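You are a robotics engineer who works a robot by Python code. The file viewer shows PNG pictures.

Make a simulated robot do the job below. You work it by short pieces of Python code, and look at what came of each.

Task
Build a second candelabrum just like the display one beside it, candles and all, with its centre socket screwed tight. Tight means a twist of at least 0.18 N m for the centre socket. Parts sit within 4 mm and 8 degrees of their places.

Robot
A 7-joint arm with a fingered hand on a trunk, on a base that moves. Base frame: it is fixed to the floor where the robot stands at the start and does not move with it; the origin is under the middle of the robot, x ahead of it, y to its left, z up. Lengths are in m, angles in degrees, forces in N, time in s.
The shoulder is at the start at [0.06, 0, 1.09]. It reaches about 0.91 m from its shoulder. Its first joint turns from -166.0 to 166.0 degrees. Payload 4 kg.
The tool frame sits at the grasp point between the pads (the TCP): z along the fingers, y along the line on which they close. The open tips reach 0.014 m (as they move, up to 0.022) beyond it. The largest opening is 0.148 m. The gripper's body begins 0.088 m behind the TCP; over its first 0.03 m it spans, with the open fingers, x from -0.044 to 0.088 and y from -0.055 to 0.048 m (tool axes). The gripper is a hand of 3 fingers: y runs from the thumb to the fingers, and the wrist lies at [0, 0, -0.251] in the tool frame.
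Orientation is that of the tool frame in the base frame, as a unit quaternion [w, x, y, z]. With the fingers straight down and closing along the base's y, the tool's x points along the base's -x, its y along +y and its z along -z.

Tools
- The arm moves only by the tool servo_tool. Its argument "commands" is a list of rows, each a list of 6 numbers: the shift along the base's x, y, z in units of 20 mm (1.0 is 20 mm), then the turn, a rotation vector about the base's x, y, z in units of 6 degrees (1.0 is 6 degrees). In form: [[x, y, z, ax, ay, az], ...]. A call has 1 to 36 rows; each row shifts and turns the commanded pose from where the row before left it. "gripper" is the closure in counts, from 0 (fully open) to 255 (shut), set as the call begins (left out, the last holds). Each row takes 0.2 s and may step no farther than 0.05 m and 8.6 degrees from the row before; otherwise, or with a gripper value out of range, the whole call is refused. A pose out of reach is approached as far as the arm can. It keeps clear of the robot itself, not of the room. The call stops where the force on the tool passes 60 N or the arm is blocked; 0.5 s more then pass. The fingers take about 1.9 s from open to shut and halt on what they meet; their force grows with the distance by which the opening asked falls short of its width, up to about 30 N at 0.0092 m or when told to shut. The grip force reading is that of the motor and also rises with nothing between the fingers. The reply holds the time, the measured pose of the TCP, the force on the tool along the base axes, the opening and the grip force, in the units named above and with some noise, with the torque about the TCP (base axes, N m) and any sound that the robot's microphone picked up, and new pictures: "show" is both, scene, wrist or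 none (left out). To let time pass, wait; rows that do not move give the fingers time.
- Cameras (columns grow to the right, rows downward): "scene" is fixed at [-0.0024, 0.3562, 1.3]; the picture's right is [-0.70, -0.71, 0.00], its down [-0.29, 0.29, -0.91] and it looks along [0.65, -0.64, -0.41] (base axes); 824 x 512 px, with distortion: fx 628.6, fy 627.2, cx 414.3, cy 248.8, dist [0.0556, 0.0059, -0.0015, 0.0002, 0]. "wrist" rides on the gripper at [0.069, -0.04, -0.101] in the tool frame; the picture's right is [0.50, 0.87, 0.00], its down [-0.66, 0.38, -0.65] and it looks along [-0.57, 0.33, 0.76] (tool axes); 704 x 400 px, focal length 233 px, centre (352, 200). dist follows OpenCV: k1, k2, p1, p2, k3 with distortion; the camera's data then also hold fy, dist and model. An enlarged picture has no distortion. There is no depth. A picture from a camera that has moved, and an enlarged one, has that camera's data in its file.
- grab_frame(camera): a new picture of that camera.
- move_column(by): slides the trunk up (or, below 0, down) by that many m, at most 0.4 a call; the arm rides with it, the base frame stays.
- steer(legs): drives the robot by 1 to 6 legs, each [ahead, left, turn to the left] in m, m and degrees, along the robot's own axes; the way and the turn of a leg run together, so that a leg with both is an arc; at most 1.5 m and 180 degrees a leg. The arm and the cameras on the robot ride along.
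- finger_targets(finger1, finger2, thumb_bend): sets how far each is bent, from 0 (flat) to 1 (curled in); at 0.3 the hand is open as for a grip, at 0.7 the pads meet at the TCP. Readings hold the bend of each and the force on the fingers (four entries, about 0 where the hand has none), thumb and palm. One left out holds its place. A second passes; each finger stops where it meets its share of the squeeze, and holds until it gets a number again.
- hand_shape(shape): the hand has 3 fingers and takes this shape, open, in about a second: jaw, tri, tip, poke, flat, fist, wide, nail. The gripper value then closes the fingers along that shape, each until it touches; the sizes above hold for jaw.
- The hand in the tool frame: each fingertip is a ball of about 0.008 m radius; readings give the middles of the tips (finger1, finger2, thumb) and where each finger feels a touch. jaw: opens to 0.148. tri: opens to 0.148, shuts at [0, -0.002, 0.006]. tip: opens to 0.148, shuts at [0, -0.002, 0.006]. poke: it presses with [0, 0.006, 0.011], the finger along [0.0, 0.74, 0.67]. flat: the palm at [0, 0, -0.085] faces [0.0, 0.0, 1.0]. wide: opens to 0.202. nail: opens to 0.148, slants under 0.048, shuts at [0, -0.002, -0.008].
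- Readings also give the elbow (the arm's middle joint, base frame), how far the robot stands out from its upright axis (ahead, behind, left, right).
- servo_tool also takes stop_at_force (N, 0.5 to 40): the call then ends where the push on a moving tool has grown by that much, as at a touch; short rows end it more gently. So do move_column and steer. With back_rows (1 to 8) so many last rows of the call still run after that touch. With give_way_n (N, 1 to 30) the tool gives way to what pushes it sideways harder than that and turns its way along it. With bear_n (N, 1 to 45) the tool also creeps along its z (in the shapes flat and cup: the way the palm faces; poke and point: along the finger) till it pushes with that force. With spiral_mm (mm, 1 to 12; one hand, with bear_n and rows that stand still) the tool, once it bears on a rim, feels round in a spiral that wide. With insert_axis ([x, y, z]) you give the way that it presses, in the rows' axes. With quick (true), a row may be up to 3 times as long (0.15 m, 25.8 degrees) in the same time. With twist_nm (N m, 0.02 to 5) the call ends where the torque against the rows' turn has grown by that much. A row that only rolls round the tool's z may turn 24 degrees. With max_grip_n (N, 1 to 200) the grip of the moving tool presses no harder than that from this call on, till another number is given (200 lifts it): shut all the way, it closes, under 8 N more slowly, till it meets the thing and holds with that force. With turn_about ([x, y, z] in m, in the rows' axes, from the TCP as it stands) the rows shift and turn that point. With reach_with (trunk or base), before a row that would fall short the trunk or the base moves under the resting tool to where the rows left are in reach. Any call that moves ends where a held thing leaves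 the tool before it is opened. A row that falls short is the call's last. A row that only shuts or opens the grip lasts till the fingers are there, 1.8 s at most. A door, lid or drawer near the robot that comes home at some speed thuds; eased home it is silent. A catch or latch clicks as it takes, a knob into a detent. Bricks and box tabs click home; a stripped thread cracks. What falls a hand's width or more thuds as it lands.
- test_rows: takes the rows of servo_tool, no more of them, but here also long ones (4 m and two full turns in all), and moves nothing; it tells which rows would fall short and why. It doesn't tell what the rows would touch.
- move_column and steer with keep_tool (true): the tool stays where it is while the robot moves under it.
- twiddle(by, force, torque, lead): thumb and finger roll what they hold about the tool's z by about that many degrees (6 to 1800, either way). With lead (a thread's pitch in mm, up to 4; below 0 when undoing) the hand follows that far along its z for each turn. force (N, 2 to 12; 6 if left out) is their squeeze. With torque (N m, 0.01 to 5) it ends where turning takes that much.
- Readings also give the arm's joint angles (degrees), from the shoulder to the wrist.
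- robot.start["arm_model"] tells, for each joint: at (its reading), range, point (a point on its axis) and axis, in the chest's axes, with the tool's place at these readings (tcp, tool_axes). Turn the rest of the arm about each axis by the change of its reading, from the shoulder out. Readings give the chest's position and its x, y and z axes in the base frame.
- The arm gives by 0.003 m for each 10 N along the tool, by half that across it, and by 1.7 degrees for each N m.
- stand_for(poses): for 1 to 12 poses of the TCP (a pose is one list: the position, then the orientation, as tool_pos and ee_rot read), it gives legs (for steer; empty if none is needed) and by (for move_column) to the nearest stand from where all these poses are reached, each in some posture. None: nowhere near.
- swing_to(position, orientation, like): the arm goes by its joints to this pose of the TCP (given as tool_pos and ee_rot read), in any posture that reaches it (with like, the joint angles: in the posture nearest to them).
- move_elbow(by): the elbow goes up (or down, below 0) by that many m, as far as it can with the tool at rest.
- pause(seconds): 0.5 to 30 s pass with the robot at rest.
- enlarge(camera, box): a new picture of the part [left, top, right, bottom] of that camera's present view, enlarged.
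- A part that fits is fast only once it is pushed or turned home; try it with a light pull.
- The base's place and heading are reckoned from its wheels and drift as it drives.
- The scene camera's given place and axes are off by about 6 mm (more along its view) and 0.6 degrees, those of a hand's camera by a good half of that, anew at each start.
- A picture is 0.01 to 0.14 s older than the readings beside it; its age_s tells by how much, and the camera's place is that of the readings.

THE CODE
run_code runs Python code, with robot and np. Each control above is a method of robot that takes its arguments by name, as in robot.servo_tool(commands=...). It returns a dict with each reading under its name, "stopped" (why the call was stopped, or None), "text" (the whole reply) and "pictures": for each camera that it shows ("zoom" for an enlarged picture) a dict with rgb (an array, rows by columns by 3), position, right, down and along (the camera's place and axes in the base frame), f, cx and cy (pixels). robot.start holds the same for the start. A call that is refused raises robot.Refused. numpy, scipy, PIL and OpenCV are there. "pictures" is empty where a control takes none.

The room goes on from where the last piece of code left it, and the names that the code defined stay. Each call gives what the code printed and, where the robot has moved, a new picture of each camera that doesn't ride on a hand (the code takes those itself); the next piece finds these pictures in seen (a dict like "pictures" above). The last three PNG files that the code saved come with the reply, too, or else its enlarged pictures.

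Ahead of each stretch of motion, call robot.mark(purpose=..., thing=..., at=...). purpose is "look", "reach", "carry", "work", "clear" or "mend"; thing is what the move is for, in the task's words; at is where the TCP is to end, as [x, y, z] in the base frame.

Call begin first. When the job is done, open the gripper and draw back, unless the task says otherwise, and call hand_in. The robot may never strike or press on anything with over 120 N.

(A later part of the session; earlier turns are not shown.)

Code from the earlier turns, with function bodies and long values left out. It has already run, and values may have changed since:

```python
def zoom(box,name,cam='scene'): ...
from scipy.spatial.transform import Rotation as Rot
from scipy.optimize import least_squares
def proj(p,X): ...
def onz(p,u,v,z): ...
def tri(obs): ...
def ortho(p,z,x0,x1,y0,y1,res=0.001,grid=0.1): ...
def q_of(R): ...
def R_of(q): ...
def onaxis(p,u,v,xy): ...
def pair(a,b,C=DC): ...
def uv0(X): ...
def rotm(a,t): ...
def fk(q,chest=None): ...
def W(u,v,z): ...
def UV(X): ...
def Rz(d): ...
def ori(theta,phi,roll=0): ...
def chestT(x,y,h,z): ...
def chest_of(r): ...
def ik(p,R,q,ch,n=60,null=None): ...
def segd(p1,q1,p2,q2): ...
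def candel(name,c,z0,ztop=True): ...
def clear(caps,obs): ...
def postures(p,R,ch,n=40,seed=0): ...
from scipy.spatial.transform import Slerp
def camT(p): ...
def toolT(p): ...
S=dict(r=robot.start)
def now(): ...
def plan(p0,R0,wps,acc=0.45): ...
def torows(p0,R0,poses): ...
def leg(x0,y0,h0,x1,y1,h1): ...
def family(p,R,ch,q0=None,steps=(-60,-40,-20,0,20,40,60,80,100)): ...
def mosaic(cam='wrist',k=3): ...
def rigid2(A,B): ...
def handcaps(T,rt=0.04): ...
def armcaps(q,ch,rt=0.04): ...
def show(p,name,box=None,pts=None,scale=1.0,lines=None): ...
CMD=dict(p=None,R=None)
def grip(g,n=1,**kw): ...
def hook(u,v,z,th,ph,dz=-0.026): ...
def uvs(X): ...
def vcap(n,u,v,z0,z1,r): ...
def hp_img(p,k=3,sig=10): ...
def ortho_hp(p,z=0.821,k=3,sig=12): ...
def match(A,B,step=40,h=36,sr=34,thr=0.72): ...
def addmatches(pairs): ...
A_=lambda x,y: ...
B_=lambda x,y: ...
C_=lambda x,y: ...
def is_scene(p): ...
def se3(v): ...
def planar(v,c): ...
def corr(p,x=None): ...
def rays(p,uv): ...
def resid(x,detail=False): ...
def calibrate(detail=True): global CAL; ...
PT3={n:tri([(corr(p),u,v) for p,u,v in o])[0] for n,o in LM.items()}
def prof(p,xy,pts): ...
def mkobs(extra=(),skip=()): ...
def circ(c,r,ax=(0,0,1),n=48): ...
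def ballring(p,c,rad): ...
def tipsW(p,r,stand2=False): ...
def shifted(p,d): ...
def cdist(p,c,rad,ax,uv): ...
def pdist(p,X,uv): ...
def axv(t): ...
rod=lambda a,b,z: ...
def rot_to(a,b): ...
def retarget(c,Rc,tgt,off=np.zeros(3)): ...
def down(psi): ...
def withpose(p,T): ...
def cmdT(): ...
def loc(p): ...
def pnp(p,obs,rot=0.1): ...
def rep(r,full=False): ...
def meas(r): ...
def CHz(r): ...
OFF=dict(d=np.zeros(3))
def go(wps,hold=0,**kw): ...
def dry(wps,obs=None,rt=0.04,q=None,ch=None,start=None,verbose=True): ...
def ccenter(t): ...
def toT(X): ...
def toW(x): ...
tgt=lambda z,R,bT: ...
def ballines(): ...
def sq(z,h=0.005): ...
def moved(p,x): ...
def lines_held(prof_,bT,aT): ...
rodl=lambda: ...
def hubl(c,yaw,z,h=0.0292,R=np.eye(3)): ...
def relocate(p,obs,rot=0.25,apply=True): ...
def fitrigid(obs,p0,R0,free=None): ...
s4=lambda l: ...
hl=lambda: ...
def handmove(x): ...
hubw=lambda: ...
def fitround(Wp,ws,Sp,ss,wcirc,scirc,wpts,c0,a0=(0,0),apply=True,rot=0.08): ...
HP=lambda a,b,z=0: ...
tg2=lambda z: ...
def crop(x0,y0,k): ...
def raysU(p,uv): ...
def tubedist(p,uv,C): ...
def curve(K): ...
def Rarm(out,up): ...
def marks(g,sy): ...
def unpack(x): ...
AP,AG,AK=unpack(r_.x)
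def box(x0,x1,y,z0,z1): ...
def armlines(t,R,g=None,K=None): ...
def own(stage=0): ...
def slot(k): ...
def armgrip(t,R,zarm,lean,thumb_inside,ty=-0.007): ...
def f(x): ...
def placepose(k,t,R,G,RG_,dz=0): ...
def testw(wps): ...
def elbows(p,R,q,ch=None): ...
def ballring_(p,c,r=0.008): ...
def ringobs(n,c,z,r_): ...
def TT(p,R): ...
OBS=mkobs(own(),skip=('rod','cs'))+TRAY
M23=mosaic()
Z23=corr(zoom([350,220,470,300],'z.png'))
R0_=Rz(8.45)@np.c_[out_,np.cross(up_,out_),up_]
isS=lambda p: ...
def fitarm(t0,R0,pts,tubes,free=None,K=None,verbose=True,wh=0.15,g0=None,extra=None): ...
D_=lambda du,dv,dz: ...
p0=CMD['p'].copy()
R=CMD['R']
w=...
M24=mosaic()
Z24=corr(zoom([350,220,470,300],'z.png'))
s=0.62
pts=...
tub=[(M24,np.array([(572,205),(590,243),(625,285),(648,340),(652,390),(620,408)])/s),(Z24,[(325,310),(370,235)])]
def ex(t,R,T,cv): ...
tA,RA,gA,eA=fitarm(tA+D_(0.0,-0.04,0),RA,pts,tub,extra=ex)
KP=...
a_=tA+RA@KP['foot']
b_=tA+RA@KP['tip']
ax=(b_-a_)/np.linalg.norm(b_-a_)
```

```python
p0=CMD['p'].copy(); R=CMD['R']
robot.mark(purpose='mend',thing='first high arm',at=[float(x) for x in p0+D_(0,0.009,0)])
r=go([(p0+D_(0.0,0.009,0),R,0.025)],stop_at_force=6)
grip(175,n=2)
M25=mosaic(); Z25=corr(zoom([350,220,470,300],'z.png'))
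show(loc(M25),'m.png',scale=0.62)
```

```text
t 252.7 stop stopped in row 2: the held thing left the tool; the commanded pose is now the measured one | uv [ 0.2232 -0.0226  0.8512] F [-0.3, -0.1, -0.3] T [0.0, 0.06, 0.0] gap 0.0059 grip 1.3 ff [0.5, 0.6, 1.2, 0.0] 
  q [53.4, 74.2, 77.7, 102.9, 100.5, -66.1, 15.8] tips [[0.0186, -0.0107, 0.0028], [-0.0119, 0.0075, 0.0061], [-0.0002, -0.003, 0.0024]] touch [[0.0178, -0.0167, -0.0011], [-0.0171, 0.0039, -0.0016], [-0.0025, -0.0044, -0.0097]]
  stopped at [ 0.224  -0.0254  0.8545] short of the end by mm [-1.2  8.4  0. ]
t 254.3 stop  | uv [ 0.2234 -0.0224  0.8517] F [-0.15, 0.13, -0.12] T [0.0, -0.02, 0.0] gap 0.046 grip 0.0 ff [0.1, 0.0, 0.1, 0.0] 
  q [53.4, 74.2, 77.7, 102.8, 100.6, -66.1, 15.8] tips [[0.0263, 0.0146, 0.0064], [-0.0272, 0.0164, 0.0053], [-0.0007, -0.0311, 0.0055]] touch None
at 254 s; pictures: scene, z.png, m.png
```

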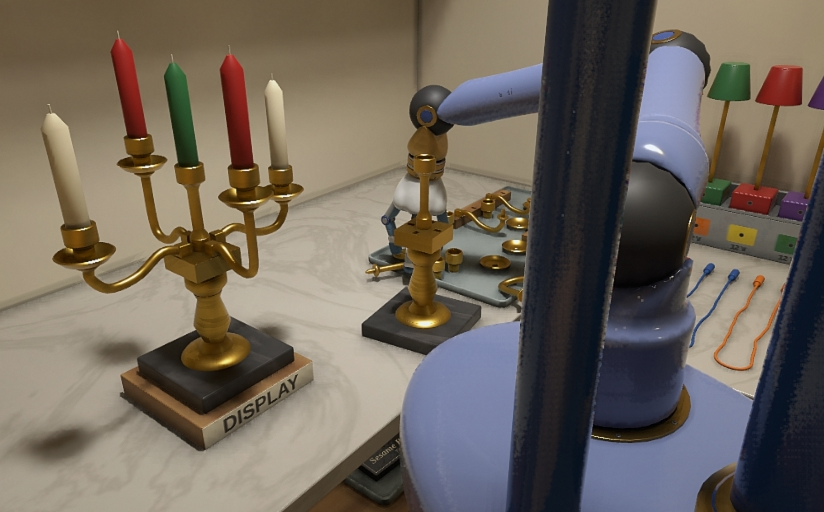

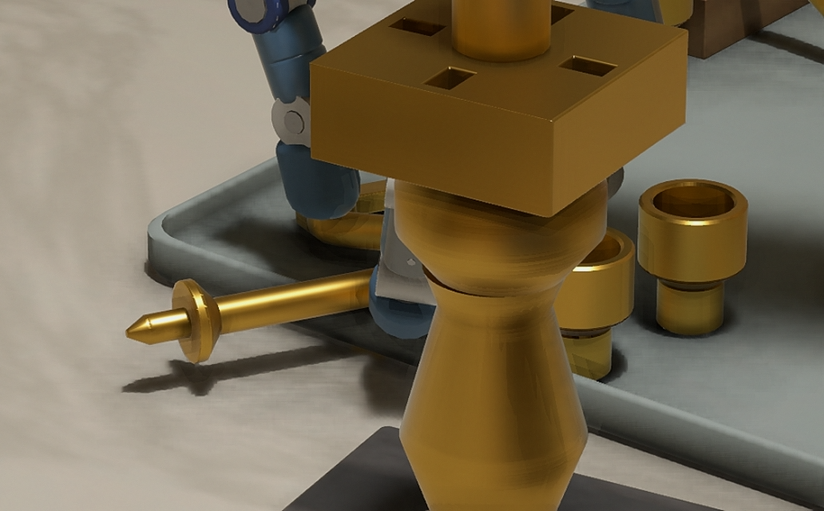

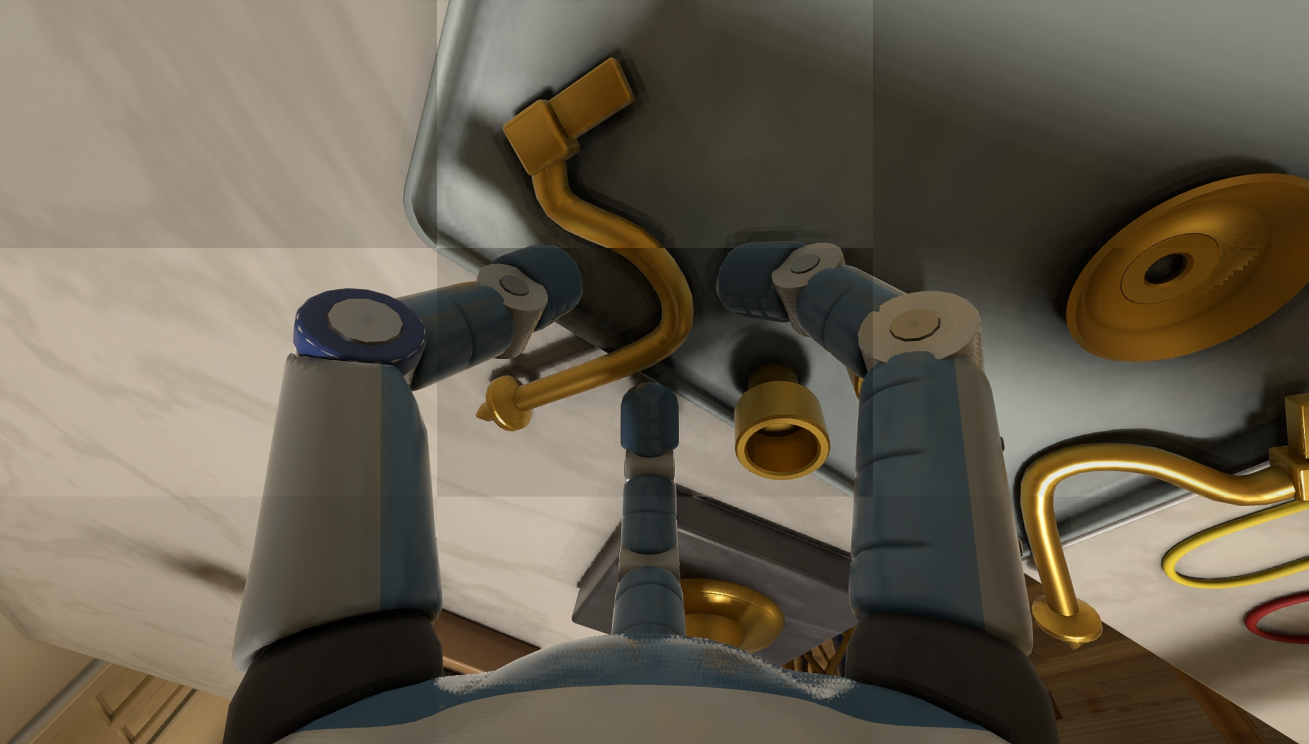

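```python
s=0.62
show(loc(M25),'m.png',box=[740,60,1180,740],scale=1.6)
Z25b=corr(zoom([362,240,422,285],'z.png'))
```

```text
at 254 s; pictures: m.png, z.png
```

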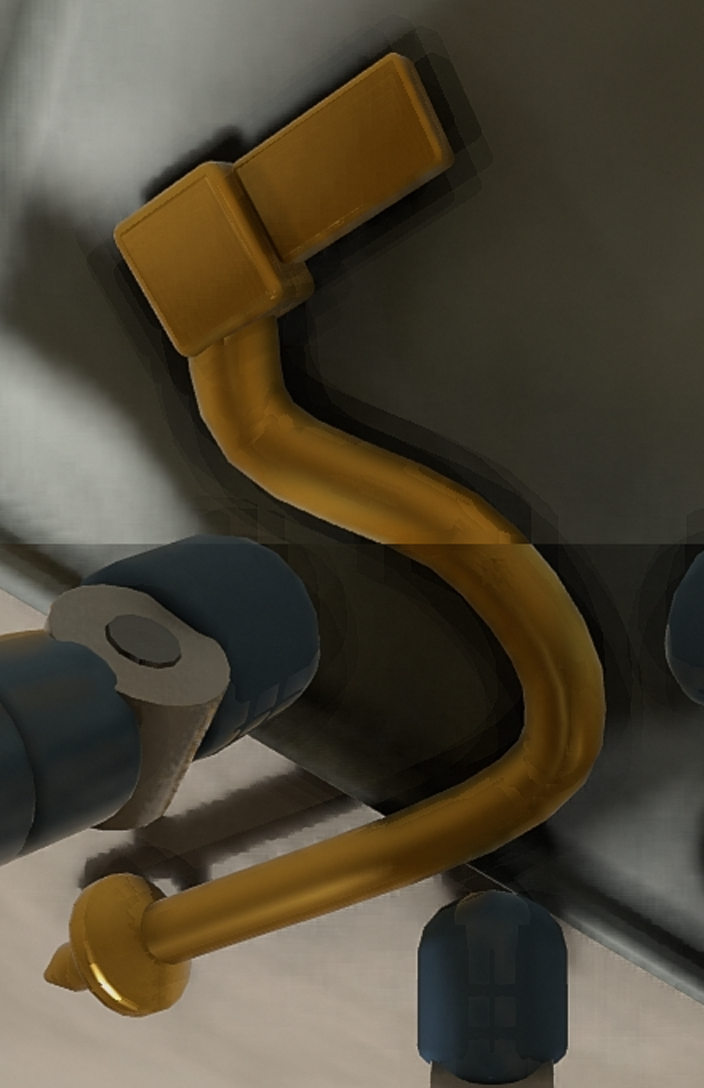

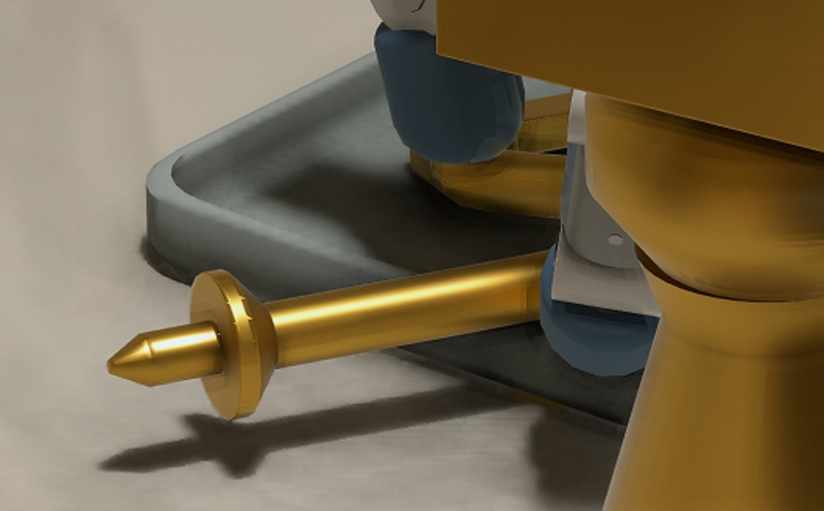

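```python
cv_=lambda uv:np.array(uv,float)/1.6+[740,60]
b=AG
pts=[(Z25b,(0.071,0,0.0864),(107,368)),(Z25b,(0.071,0,0.0699),(217,346)),(M25,(0.071,0,0.0864),cv_((43,976))),(M25,(0.071,0,0.069),cv_((129,945))),
     (M25,(-b[0],b[1],b[2]),cv_((110,232))),(M25,(-b[0],b[1],0),cv_((210,157))),(M25,(b[0],b[1],0),cv_((279,295))),(M25,(b[0],b[1],b[2]),cv_((184,360))),(M25,(-b[3],b[4],-b[5]),cv_((394,49))),(M25,(b[3],b[4],-b[5]),cv_((446,160)))]
tub=[(M25,cv_([(235,380),(262,430),(310,466),(400,505),(480,560),(540,630),(564,700),(555,760),(510,800),(440,838),(300,884),(170,928)])),(Z25b,[(280,333),(400,310),(530,287)])]
def ex(t,R,T,cv):
    return np.r_[(t+R@[0,-0.005,0.0])[2]-0.8240, pdist(cv(M25),PT3['sA'],np.array((782,445))/0.62)*0.4]
Rg=Rz(8.45+58-90)@Rz(-8.45)@AP['A'][1]
tA,RA,gA,eA=fitarm(W(0.27,-0.05,0.83),Rg,pts,tub,extra=ex)
for n,m in KP.items(): print(n,UV(tA+RA@m).round(4),toT(tA+RA@m).round(4))
print('meas',UV(meas(S['r'])),'cmd',UV(CMD['p']),'fit',UV(CMD['p']+eA[:3]))
show(withpose(M25,handmove(eA)),'m.png',box=[600,0,1400,800],scale=1.3,lines=armlines(tA,RA,gA)+[circ(PT3['sA'],0.0145)])
show(Z25,'z.png',lines=armlines(tA,RA,gA))
```

```text
arm [ 0.2746 -0.052   0.8288] axes(uv)
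 [[-0.845  0.179  0.505]
 [ 0.501 -0.066  0.863]
 [ 0.188  0.982 -0.034]] 
 hand err [-1.   3.5 -0.8] [-0.06 -0.16 -0.03] g [ 7.   5.  14.   5.   2.6 21.  71.  86.4  4.8 69.9 11.1] 
 res [ 0.2  0.  -0.1  0.   0.5 -0.2  0.   0.3 -0.5 -0.9 -0.2 -0.4 -0.3 -0.  -1.1 -0.4  0.7  1.1  0.1  1.1  0.4  0.2  0.2  0.4  0.3  0.4  0.2  0.6  0.1  0.1  0.3
  0.3  0.   0.1  0.4 -0.2  0.1 -0. ]
tip [0.2583 0.0582 0.8392] [-0.0824 -0.0345  0.0203]
collar [0.2499 0.0439 0.8397] [-0.0685 -0.0258  0.0185]
s30 [0.2298 0.0095 0.8411] [-0.0348 -0.0049  0.0141]
bend [ 0.2199 -0.0288  0.8403] [0.0031 0.0064 0.0134]
pegend [ 0.2645 -0.0692  0.8294] [ 0.045  -0.0344  0.0312]
foot [ 0.2876 -0.0434  0.827 ] [ 0.02   -0.0578  0.0372]
com [ 0.2457 -0.0139  0.8366] [-0.0109 -0.019   0.021 ]
meas [ 0.2241 -0.0236  0.8516] cmd [ 0.224  -0.0254  0.8545] fit [ 0.2236 -0.0218  0.8537]
at 254 s; pictures: m.png, z.png
```

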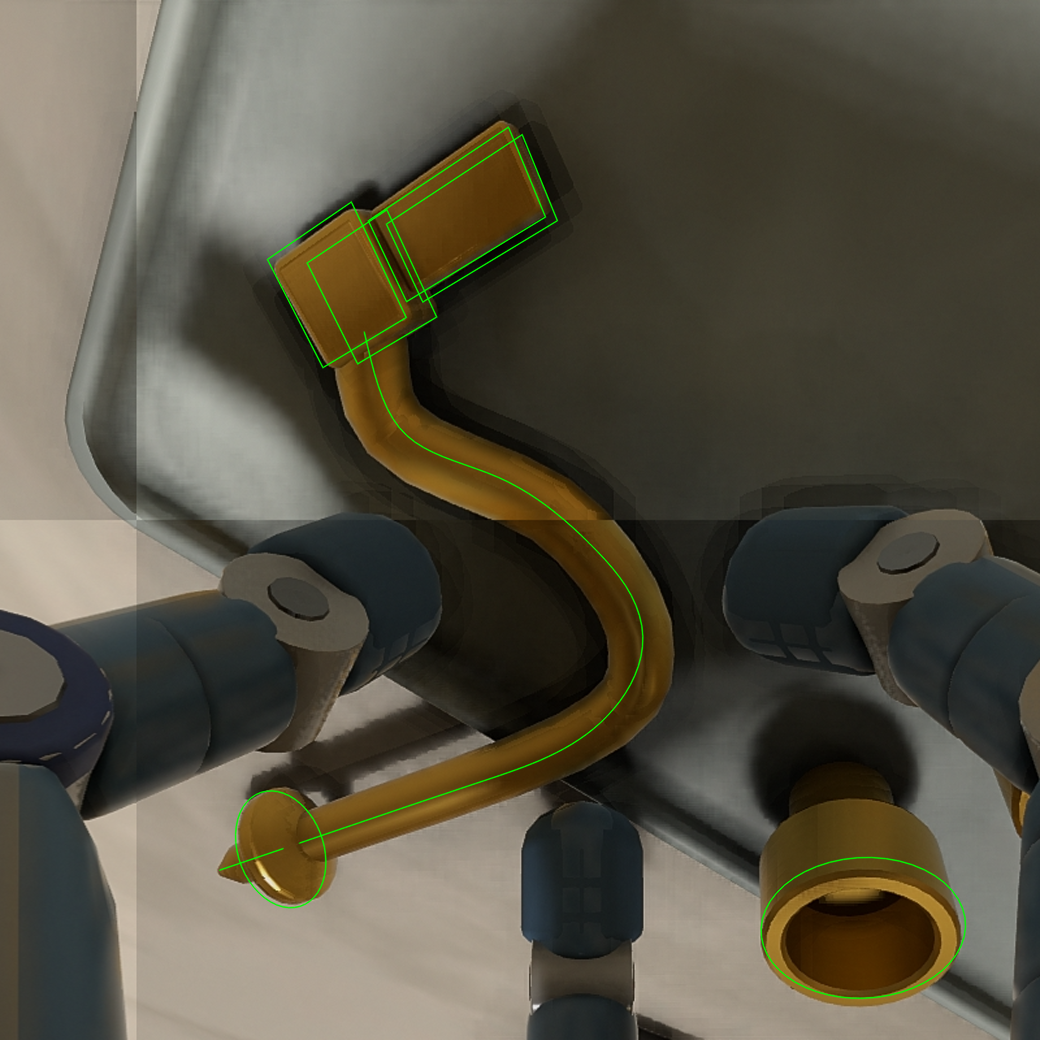

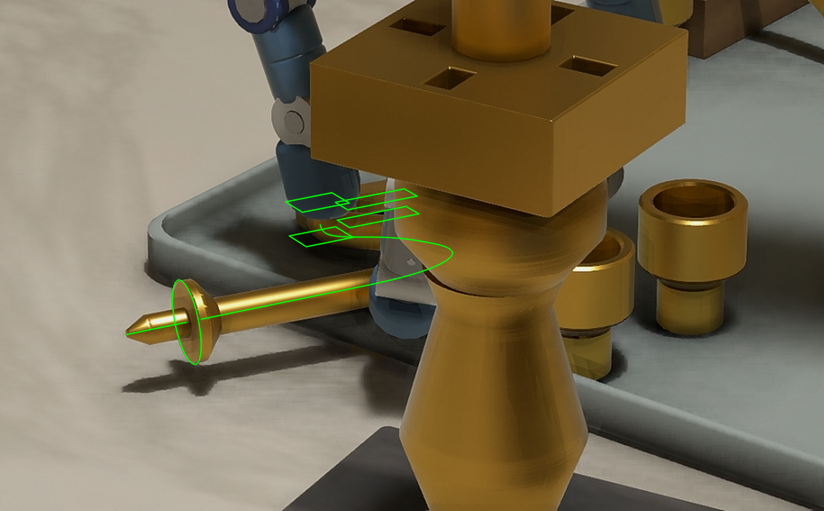

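```python
def sethand(e):
    T=handmove(e); CMD['p']=T[:3,3].copy(); CMD['R']=T[:3,:3].copy(); OFF['d']=OFF['d']+e[:3]
sethand(eA); print(OFF, CMD['p']-meas(S['r'])); OFF['d']=CMD['p']-meas(S['r'])
AP['A']=(tA,RA)
E3={0:np.array([0.866,0.5,0]),1:np.array([-0.866,0.5,0]),2:np.array([0,-1.,0])}
ZZ=np.array([0,0,1.])
def clawR(hdir,tau,third):
    hd=np.r_[hdir[:2],0]; hd/=np.linalg.norm(hd); t=np.radians(tau)
    z=-(np.cos(t)*ZZ+np.sin(t)*hd); e=-np.cos(t)*hd+np.sin(t)*ZZ
    A=np.c_[E3[third],np.cross(ZZ,E3[third]),ZZ]; A/=np.linalg.norm(A,axis=0)
    return np.c_[e,np.cross(z,e),z]@A.T
def clawP(mid,R,third,r=0.009): return mid-R@(-0.5*r*E3[third]+[0,0,0.006])
def handcaps(T,rt=0.04):
    rt=np.broadcast_to(rt,3)
    f=lambda v:T[:3,:3]@np.array(v)+T[:3,3]
    c=[('wrist',f([0,0,-0.251]),f([0,0,-0.15]),0.04),('palm',f([0,0,-0.112]),f([0,0,-0.111]),0.04),('cam',f([0.04,-0.023,-0.125]),f([0.074,-0.043,-0.11]),0.02)]
    for (n,d),r_ in zip((('f1',(0.866,0.5)),('f2',(-0.866,0.5)),('th',(0,-1))),rt):
        P=lambda a,z:f([d[0]*a,d[1]*a,z])
        k=P(0.042,-0.10); m=P(0.032+0.6*r_,-0.04); j=P(r_+0.013,-0.007); t=P(r_,0.006)
        c+=[(n+'p',k,m,0.013),(n+'m',m,j,0.0105),(n,j,t,0.008)]
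    return c
def armobs(t,R,n='arm',K=None,g=None):
    g=AG if g is None else g
    C=curve(AK if K is None else K)[::8]; C=np.vstack([C,[g[6],0,g[7]-0.003]])@R.T+t; P=circ(t+R@[g[6],0,g[9]-0.001],g[10]-0.001,R[:,2],8)
    return [(n,a,b,0.0048) for a,b in zip(C[:-1],C[1:])]+[(n+'collar',a,b,0.001) for a,b in zip(P[:-1],P[1:])]+[(n+'blk',t+R@[0,0,0.007],t+R@[0,0,-0.017],0.007)]
RIM=[('rimL',W(0.05,-0.003,0.832),W(0.295,-0.003,0.832),0.003),('rimF',W(0.04,-0.01,0.832),W(0.04,-0.25,0.832),0.003)]
def raisepath(t,R,Rh,third,zc,phis,floor=0.8245):
    "the claw follows the tube as the arm is stood up on its peg end and its dip"
    hd=np.r_[R[:2,2],0]; hd/=np.linalg.norm(hd); foot=t+R@[AG[6],0,-0.014]; foot[2]=floor+0.002; L=zc+0.014; out=[]
    for ph in np.radians(phis):
        a=np.cos(ph)*hd+np.sin(ph)*ZZ; n=np.sin(ph)*hd-np.cos(ph)*ZZ
        out.append(clawP(foot+a*L+n*0.0095,Rh,third))
    return out
third=0; RhA=clawR(RA[:,2],20,third); cA=tA+RA@[0.071,0,0.054]
GA=clawP(np.r_[cA[:2],0.8297],RhA,third); preA=GA+[0,0,0.016]
w1=[(CMD['p']+D_(0.002,0.008,0.008),Slerp([0,1],Rot.from_matrix([CMD['R'],RhA]))(0.25).as_matrix(),0.12,0.01),(preA,RhA,0.12)]
ob=OBS+RIM+armobs(tA,RA)
q=dry(w1,obs=ob,rt=0.031)
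q=dry([(GA,RhA,0.02)],obs=ob,rt=(0.07,0.019,0.019),q=q,start=(preA,RhA))
rp=raisepath(tA,RA,RhA,third,0.054,[20,35,50,68]); print([UV(x).round(3) for x in [GA]+rp])
q=dry([(x,RhA,0.05,0.01) for x in rp],obs=OBS+RIM,rt=(0.07,0.009,0.009),q=q,start=(GA,RhA))
ts,Rs=slot(2); PA=ts+Rs@[0.071,0,0.063]; RPA=clawR(Rs[:,1]*-1,0,third); print('psi',np.degrees(np.arctan2(RPA[1,0],RPA[0,0]))-8.45,UV(PA))
w3=[(rp[-1]+[0,0,0.06],RPA,0.1,0.03),(W(0.06,0.0,1.07),RPA,0.2,0.05),(PA+[0,0,0.035],RPA,0.15,0.01),(PA,RPA,0.03)]
q=dry(w3,rt=0.011,q=q,start=(rp[-1],RhA))
```

```text
{'d': array([-0.0002,  0.0018,  0.0015])} [-0.0008  0.0017  0.0022]
rows 8 ikerr 0.0000 clear 0.0032 ('f1', 'arm') q_end [ 27.  69.  68.  93. 101. -85.  31.] elbow [-0.    -0.013  1.197] margin [112.  45.  70.  44.  63.  30. 141.] maxstep 4.0
 test: every row is in reach
rows 5 ikerr 0.0000 clear 0.0028 ('f2', 'armcollar') q_end [ 27.  71.  67.  93. 100. -84.  32.] elbow [ 0.003 -0.014  1.188] margin [137.  47.  80.  54.  63.  30. 140.] maxstep 0.0
[array([0.241, 0.028, 0.837]), array([0.24 , 0.028, 0.848]), array([0.237, 0.022, 0.865]), array([0.232, 0.014, 0.88 ]), array([ 0.224, -0.001,  0.893])]
rows 8 ikerr 0.0000 clear 0.0133 ('f1', 'sA') q_end [ 33.  65.  71.  95. 103. -87.  27.] elbow [-0.029 -0.024  1.222] margin [131.  48.  76.  52.  61.  28. 140.] maxstep 1.0
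psi -54.50325111568915 [0.0072 0.1063 1.0411]
rows 29 ikerr 0.0000 clear 0.0355 ('thp', 'csock') q_end [ 85.  58. 122. 135. 134. -86.  -6.] elbow [-0.288 -0.03   1.287] margin [ 79.  51.  21.  12.  27.  22. 147.] maxstep 6.0
at 254 s; pictures: scene
```

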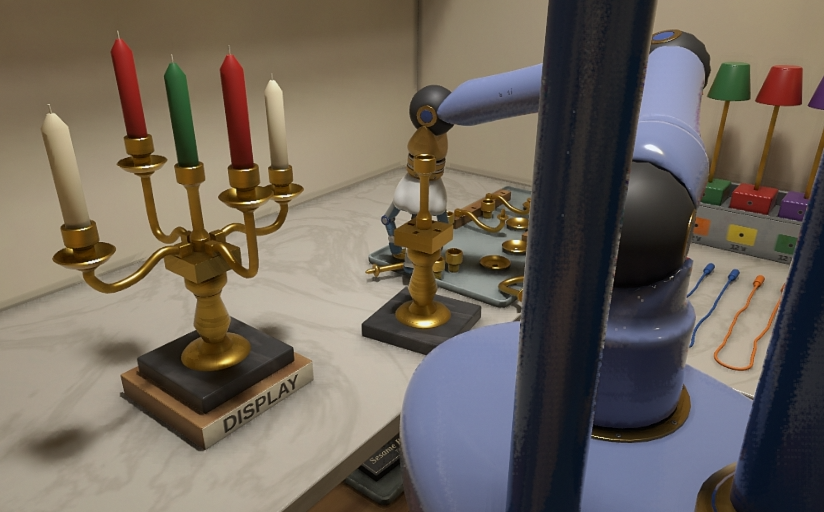

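```python
robot.mark(purpose='reach',thing='first high arm',at=[float(x) for x in GA])
w1=[(CMD['p']+D_(0.002,0.008,0.010),Slerp([0,1],Rot.from_matrix([CMD['R'],RhA]))(0.25).as_matrix(),0.12,0.01),(preA+[0,0,0.002],RhA,0.12)]
r=go(w1,max_grip_n=8)
r=rep(robot.finger_targets(finger1=0.40,finger2=0.635,thumb_bend=0.635))
M26=mosaic(); Z26=corr(zoom([355,225,435,295],'z.png'))
tp=[toW(t) for t in S['r']['fingertips']]
show(loc(M26),'m.png',box=[600,0,1600,800],scale=1.1,lines=armlines(tA,RA)+[ballring_(loc(M26),t) for t in tp])
show(Z26,'z.png',lines=armlines(tA,RA)+[ballring_(Z26,t) for t in tp])
```

```text
t 256.3 stop  | uv [0.2427 0.0264 0.8533] F [0.2, 0.9, 0.2] T [0.0, -0.01, 0.02] gap 0.0457 grip 0.1 ff [0.0, 0.0, 0.1, 0.0] 
  q [27.5, 69.0, 67.1, 92.4, 101.7, -84.7, 30.4] tips [[0.0271, 0.0158, 0.0053], [-0.0273, 0.0148, 0.0058], [-0.0007, -0.0311, 0.0055]] touch None
  cmd-meas mm [-1.5  2.5  1.9] deg [ 0.45 -0.16 -0.12]
t 257.6 stop  | uv [0.2427 0.0264 0.8534] F [0.05, -0.06, 0.15] T [0.0, -0.01, 0.01] gap 0.0495 grip 0.0 ff [0.1, 0.0, 0.0, 0.0] 
  q [27.6, 69.0, 67.1, 92.5, 101.6, -84.6, 30.4] tips [[0.0447, 0.026, 0.0075], [-0.0175, 0.0113, 0.0057], [0.0002, -0.0212, 0.0059]] touch None
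at 258 s; pictures: scene, m.png, z.png
```

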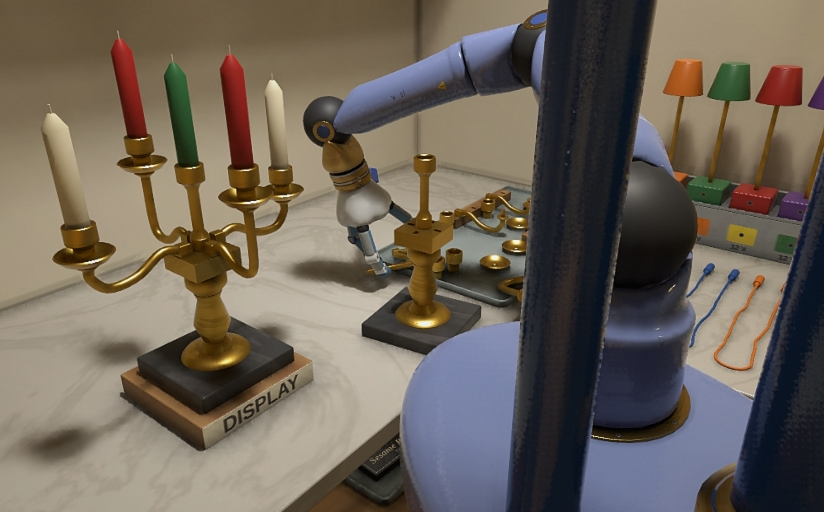

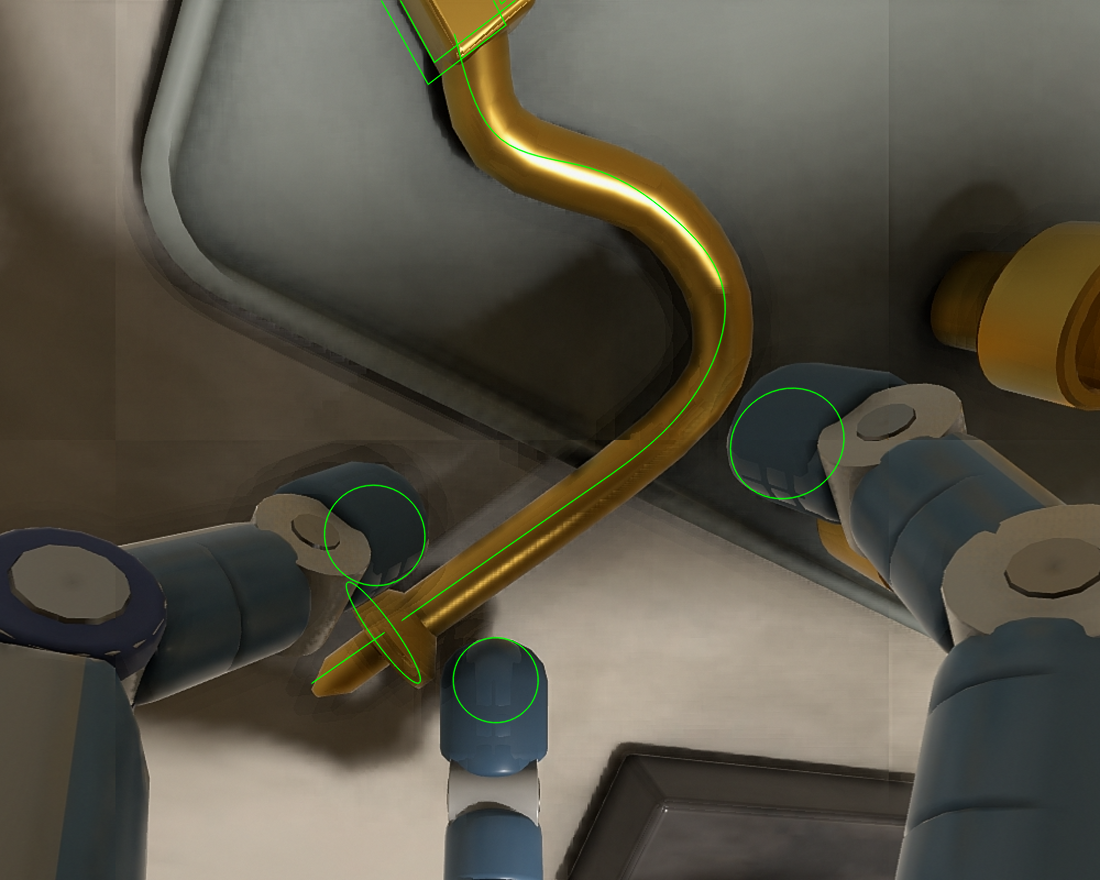

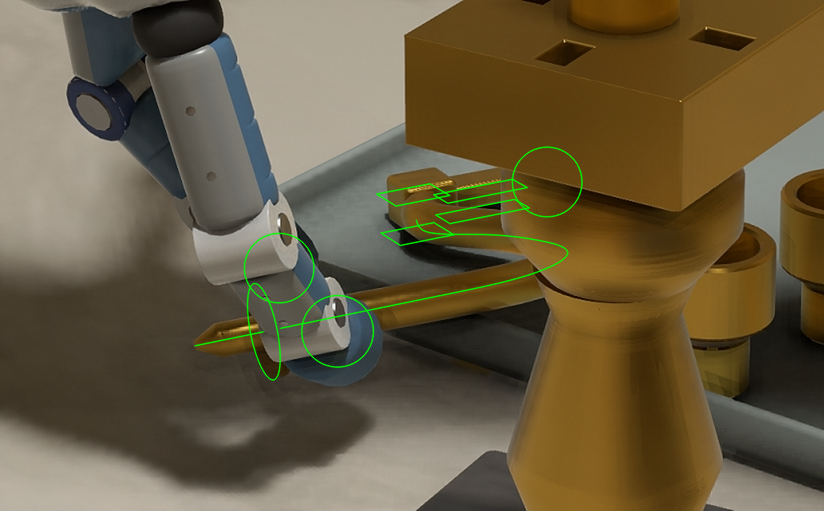

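```python
side=RhA@np.array([-0.5,0.866,0]); GA=GA+side*0.001+[0,0,0.001]
r=go([(GA,RhA,0.018)],stop_at_force=2.5)
M27=mosaic(); Z27=corr(zoom([355,225,435,295],'z.png'))
tp=[toW(t) for t in S['r']['fingertips']]
show(loc(M27),'m.png',box=[600,0,1600,800],scale=1.1,lines=armlines(tA,RA)+[ballring_(loc(M27),t) for t in tp])
show(Z27,'z.png',lines=armlines(tA,RA)+[ballring_(Z27,t) for t in tp])
```

```text
t 259.3 stop stopped in row 5: the force on the tool changed by as much as was asked; the commanded pos | uv [0.2415 0.028  0.8397] F [0.1, 1.1, 2.0] T [0.02, -0.05, 0.01] gap 0.0608 grip 0.8 ff [0.0, 0.1, 1.9, 0.0] 
  q [27.4, 70.8, 66.8, 92.7, 99.8, -84.1, 31.5] tips [[0.0551, 0.0322, 0.0055], [-0.0175, 0.0113, 0.0057], [0.0002, -0.0212, 0.0059]] touch [None, None, [-0.0048, -0.022, 0.014]]
  stopped at [0.2401 0.0287 0.841 ] short of the end by mm [-0.2  0.1 -3.1]
at 259 s; pictures: scene, m.png, z.png
```

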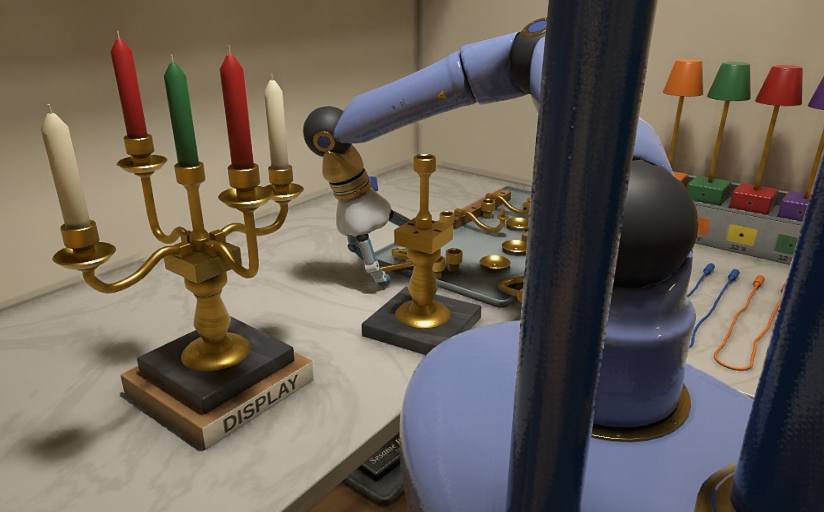

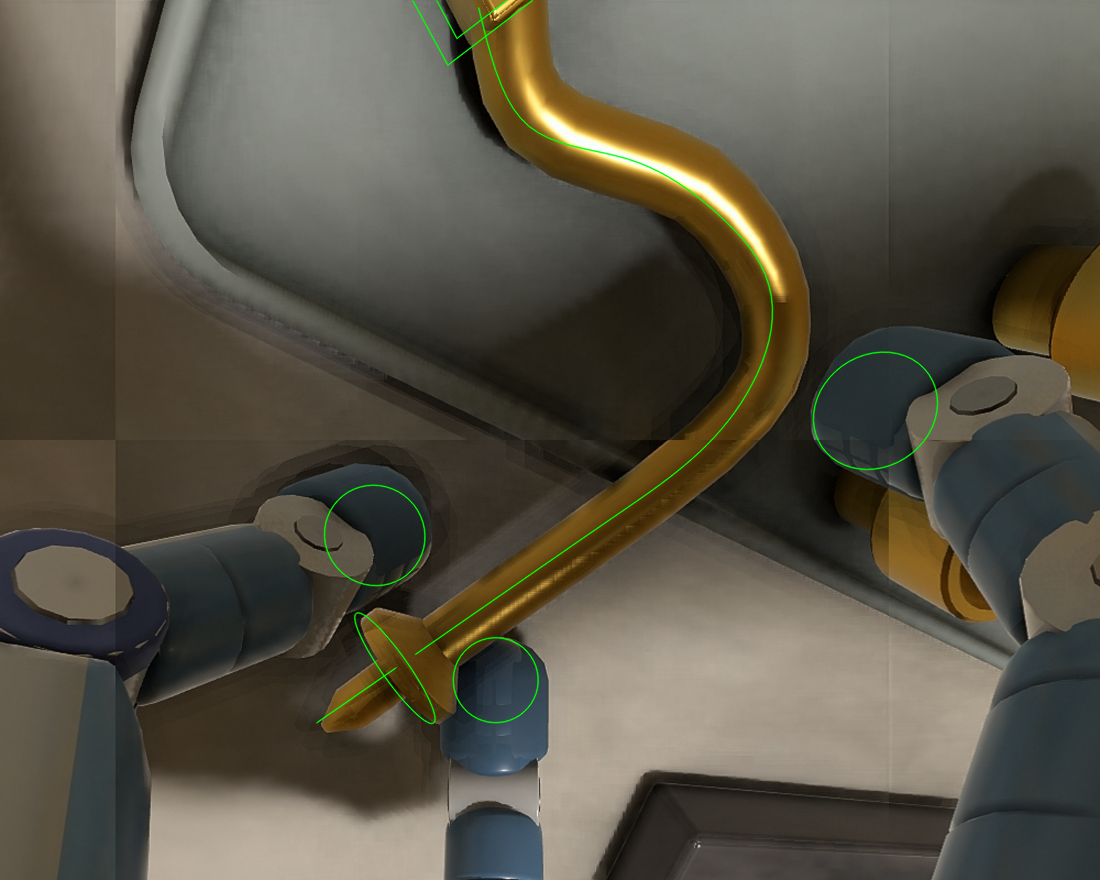

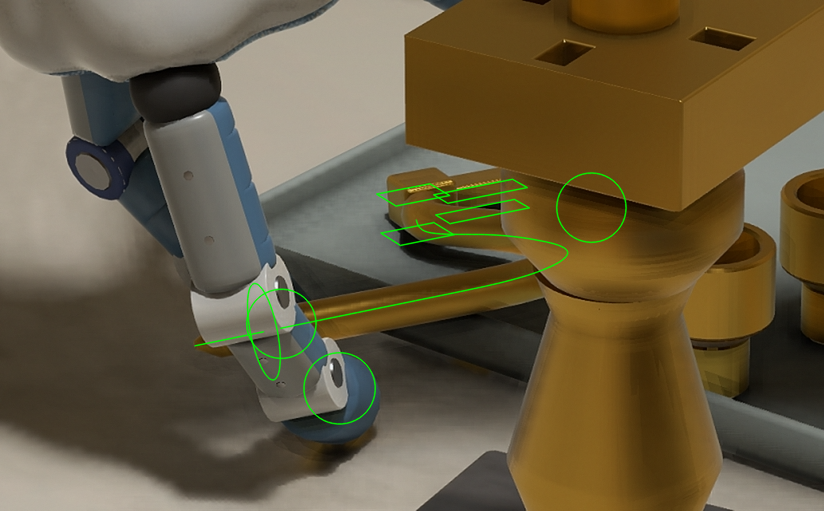

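```python
dz=0.820-toW([-0.0048,-0.022,0.014])[2]; print(dz); CMD['p'][2]+=dz; OFF['d'][2]+=dz
r=rep(robot.finger_targets(finger2=0.70,thumb_bend=0.70)); print(r['bend'])
def look(box=[355,215,455,295],wb=[500,0,1600,850],L=(),sc=1.0):
    global MW,ZS
    MW=mosaic(); ZS=corr(zoom(box,'z.png')); tp=[toW(t) for t in S['r']['fingertips']]
    show(loc(MW),'m.png',box=wb,scale=sc,lines=list(L)); show(ZS,'z.png',lines=list(L)); return MW,ZS
M28,Z28=look(L=armlines(tA,RA))
```

```text
-0.0026467393955570406
t 260.6 stop  | uv [0.2399 0.0268 0.8389] F [0.05, 0.09, 1.14] T [0.04, 0.02, 0.0] gap 0.0556 grip 0.1 ff [0.1, 0.0, 0.1, 0.0] 
  q [27.5, 70.8, 66.7, 92.8, 99.9, -84.1, 31.4] tips [[0.0551, 0.0322, 0.0055], [-0.0107, 0.006, 0.0065], [-0.0004, -0.013, 0.0067]] touch None
[0.4, 0.68, 0.68]
at 261 s; pictures: scene, m.png, z.png
```

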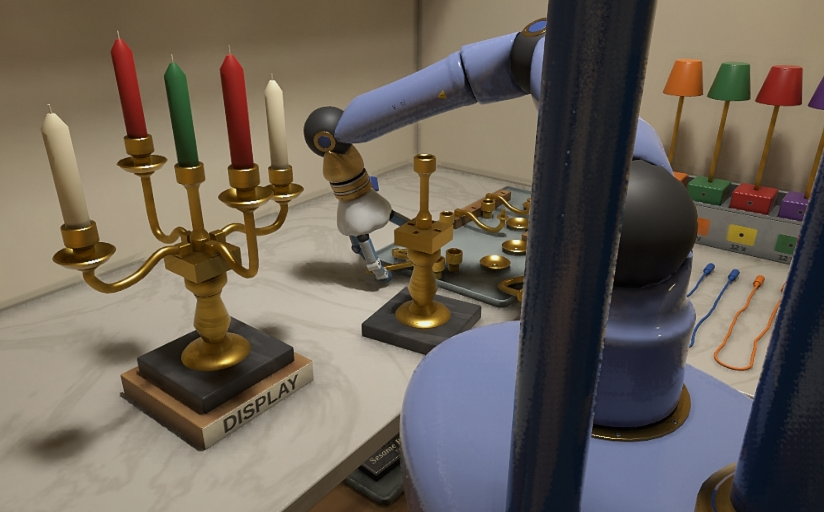

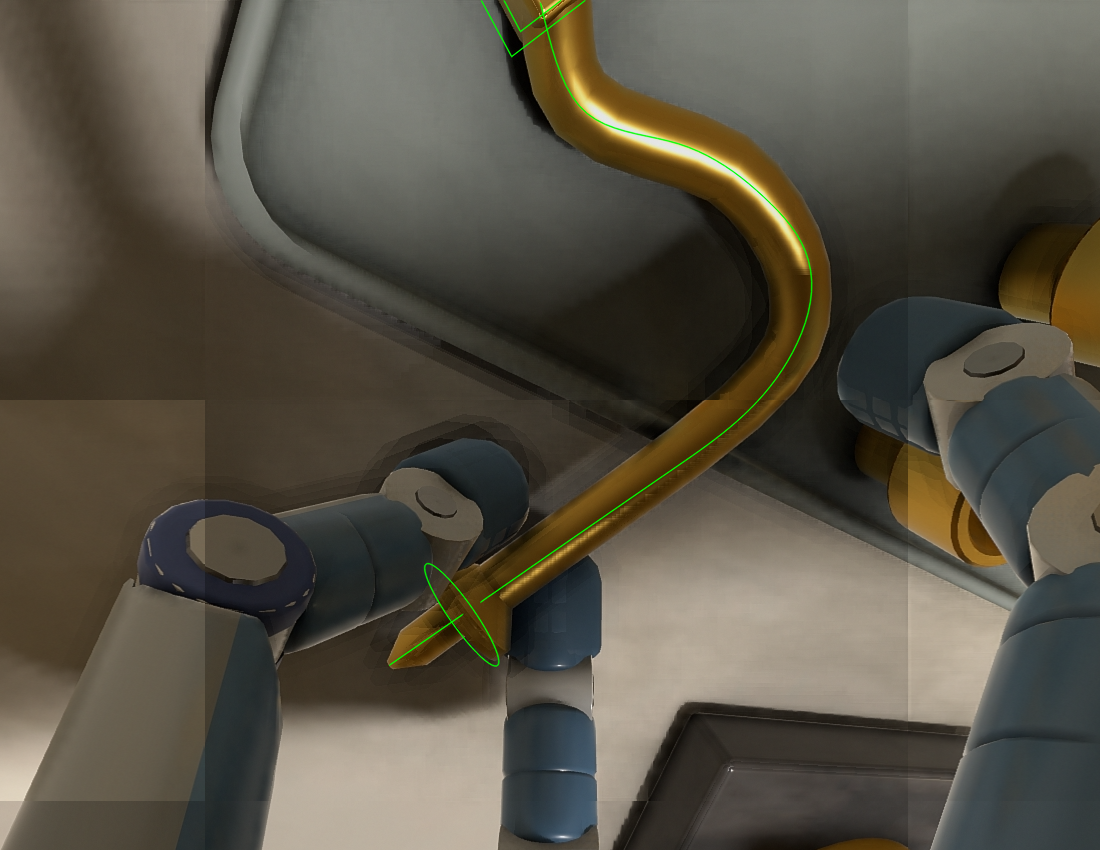

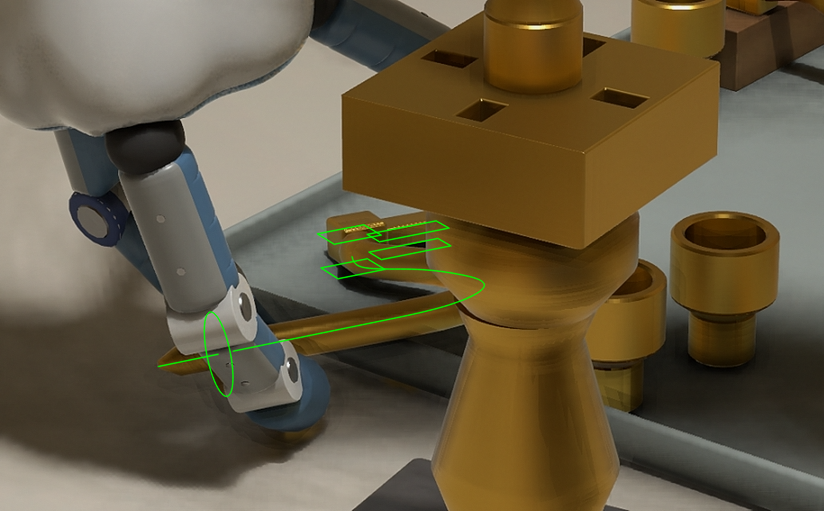

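```python
rp=raisepath(tA,RA,RhA,third,0.055,[20,35,50,68]); rp=[x+side*0.0005 for x in rp]
robot.mark(purpose='reach',thing='first high arm',at=[float(x) for x in rp[-1]])
r=go([(x,RhA,0.035,0.008) for x in rp[:2]]); print(r['bend'])
M29,Z29=look()
```

```text
t 262.1 stop  | uv [0.2367 0.0212 0.8649] F [0.3, 0.4, -0.4] T [-0.01, -0.03, -0.02] gap 0.0535 grip 0.7 ff [0.0, 0.3, 0.3, 0.0] 
  q [28.9, 68.0, 68.4, 93.2, 102.1, -85.4, 29.7] tips [[0.0551, 0.0322, 0.0055], [-0.0066, 0.0044, 0.0055], [-0.0005, -0.0088, 0.0085]] touch None
  cmd-meas mm [-0.7  2.3  0.6] deg [ 0.48 -0.08 -0.03]
[0.4, 0.7, 0.7]
at 262 s; pictures: scene, m.png, z.png
```

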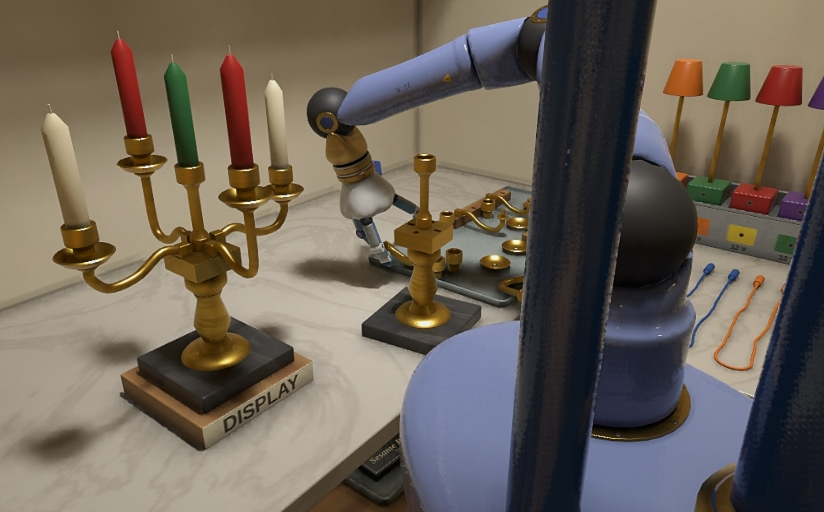

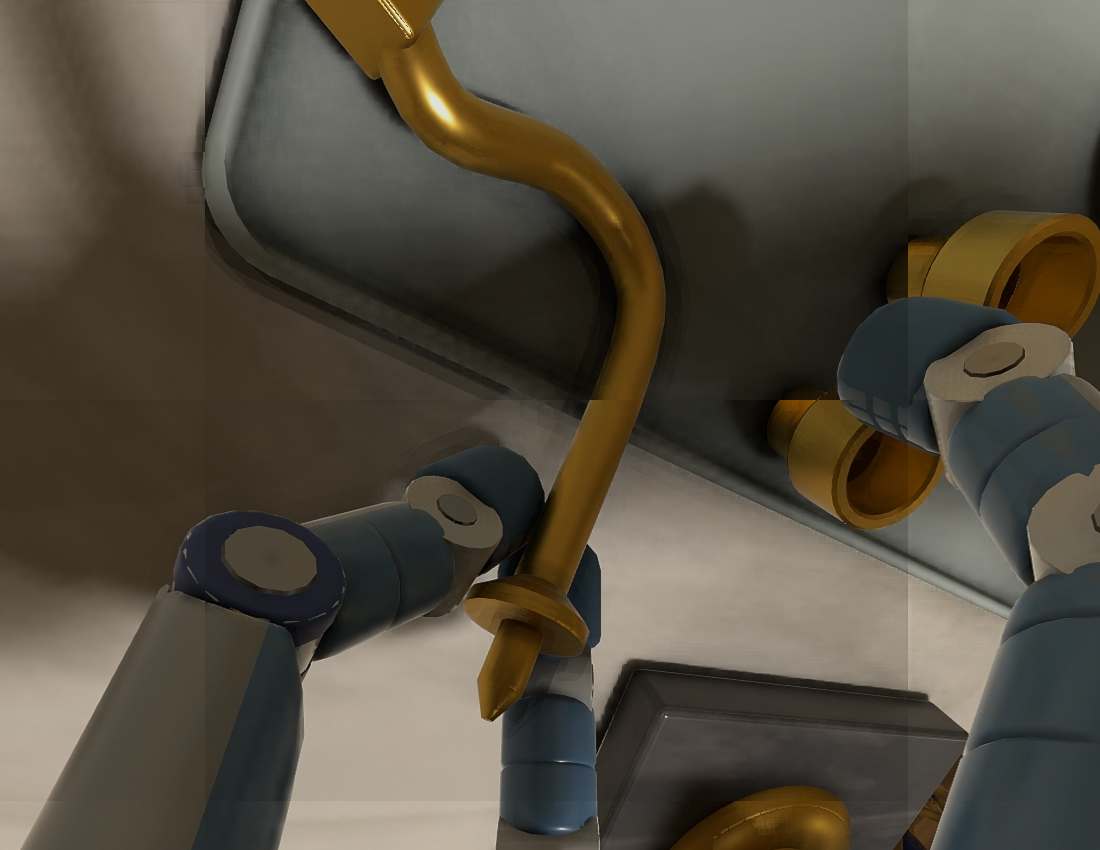

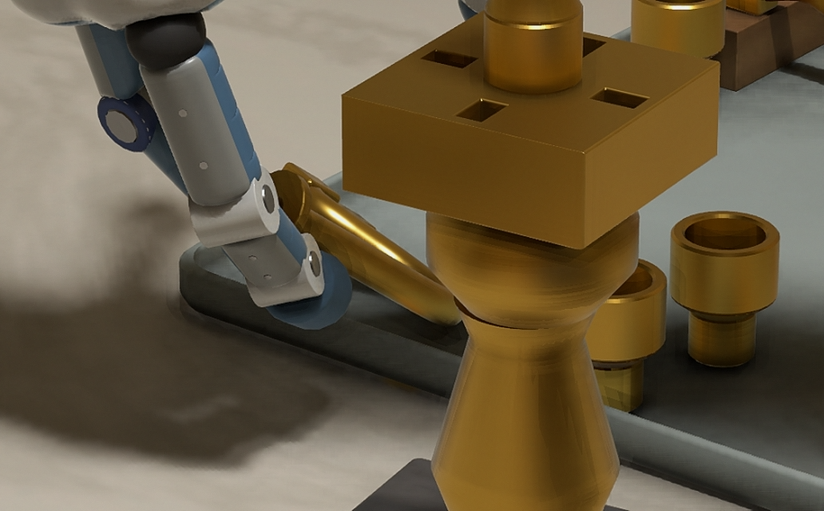

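```python
r=go([(x,RhA,0.035,0.008) for x in rp[2:]])
M30,Z30=look()
```

```text
t 263.9 stop  | uv [ 0.224  -0.0024  0.8948] F [0.2, 0.0, -0.2] T [0.04, 0.02, -0.03] gap 0.0536 grip 0.2 ff [0.1, 0.2, 0.0, 0.0] 
  q [33.2, 64.7, 70.1, 94.5, 104.1, -86.2, 26.2] tips [[0.0551, 0.0322, 0.0055], [-0.0075, 0.0052, 0.0061], [-0.0004, -0.0101, 0.0069]] touch None
  cmd-meas mm [-0.6  1.6  0.6] deg [ 0.46 -0.21 -0.11]
at 264 s; pictures: scene, m.png, z.png
```

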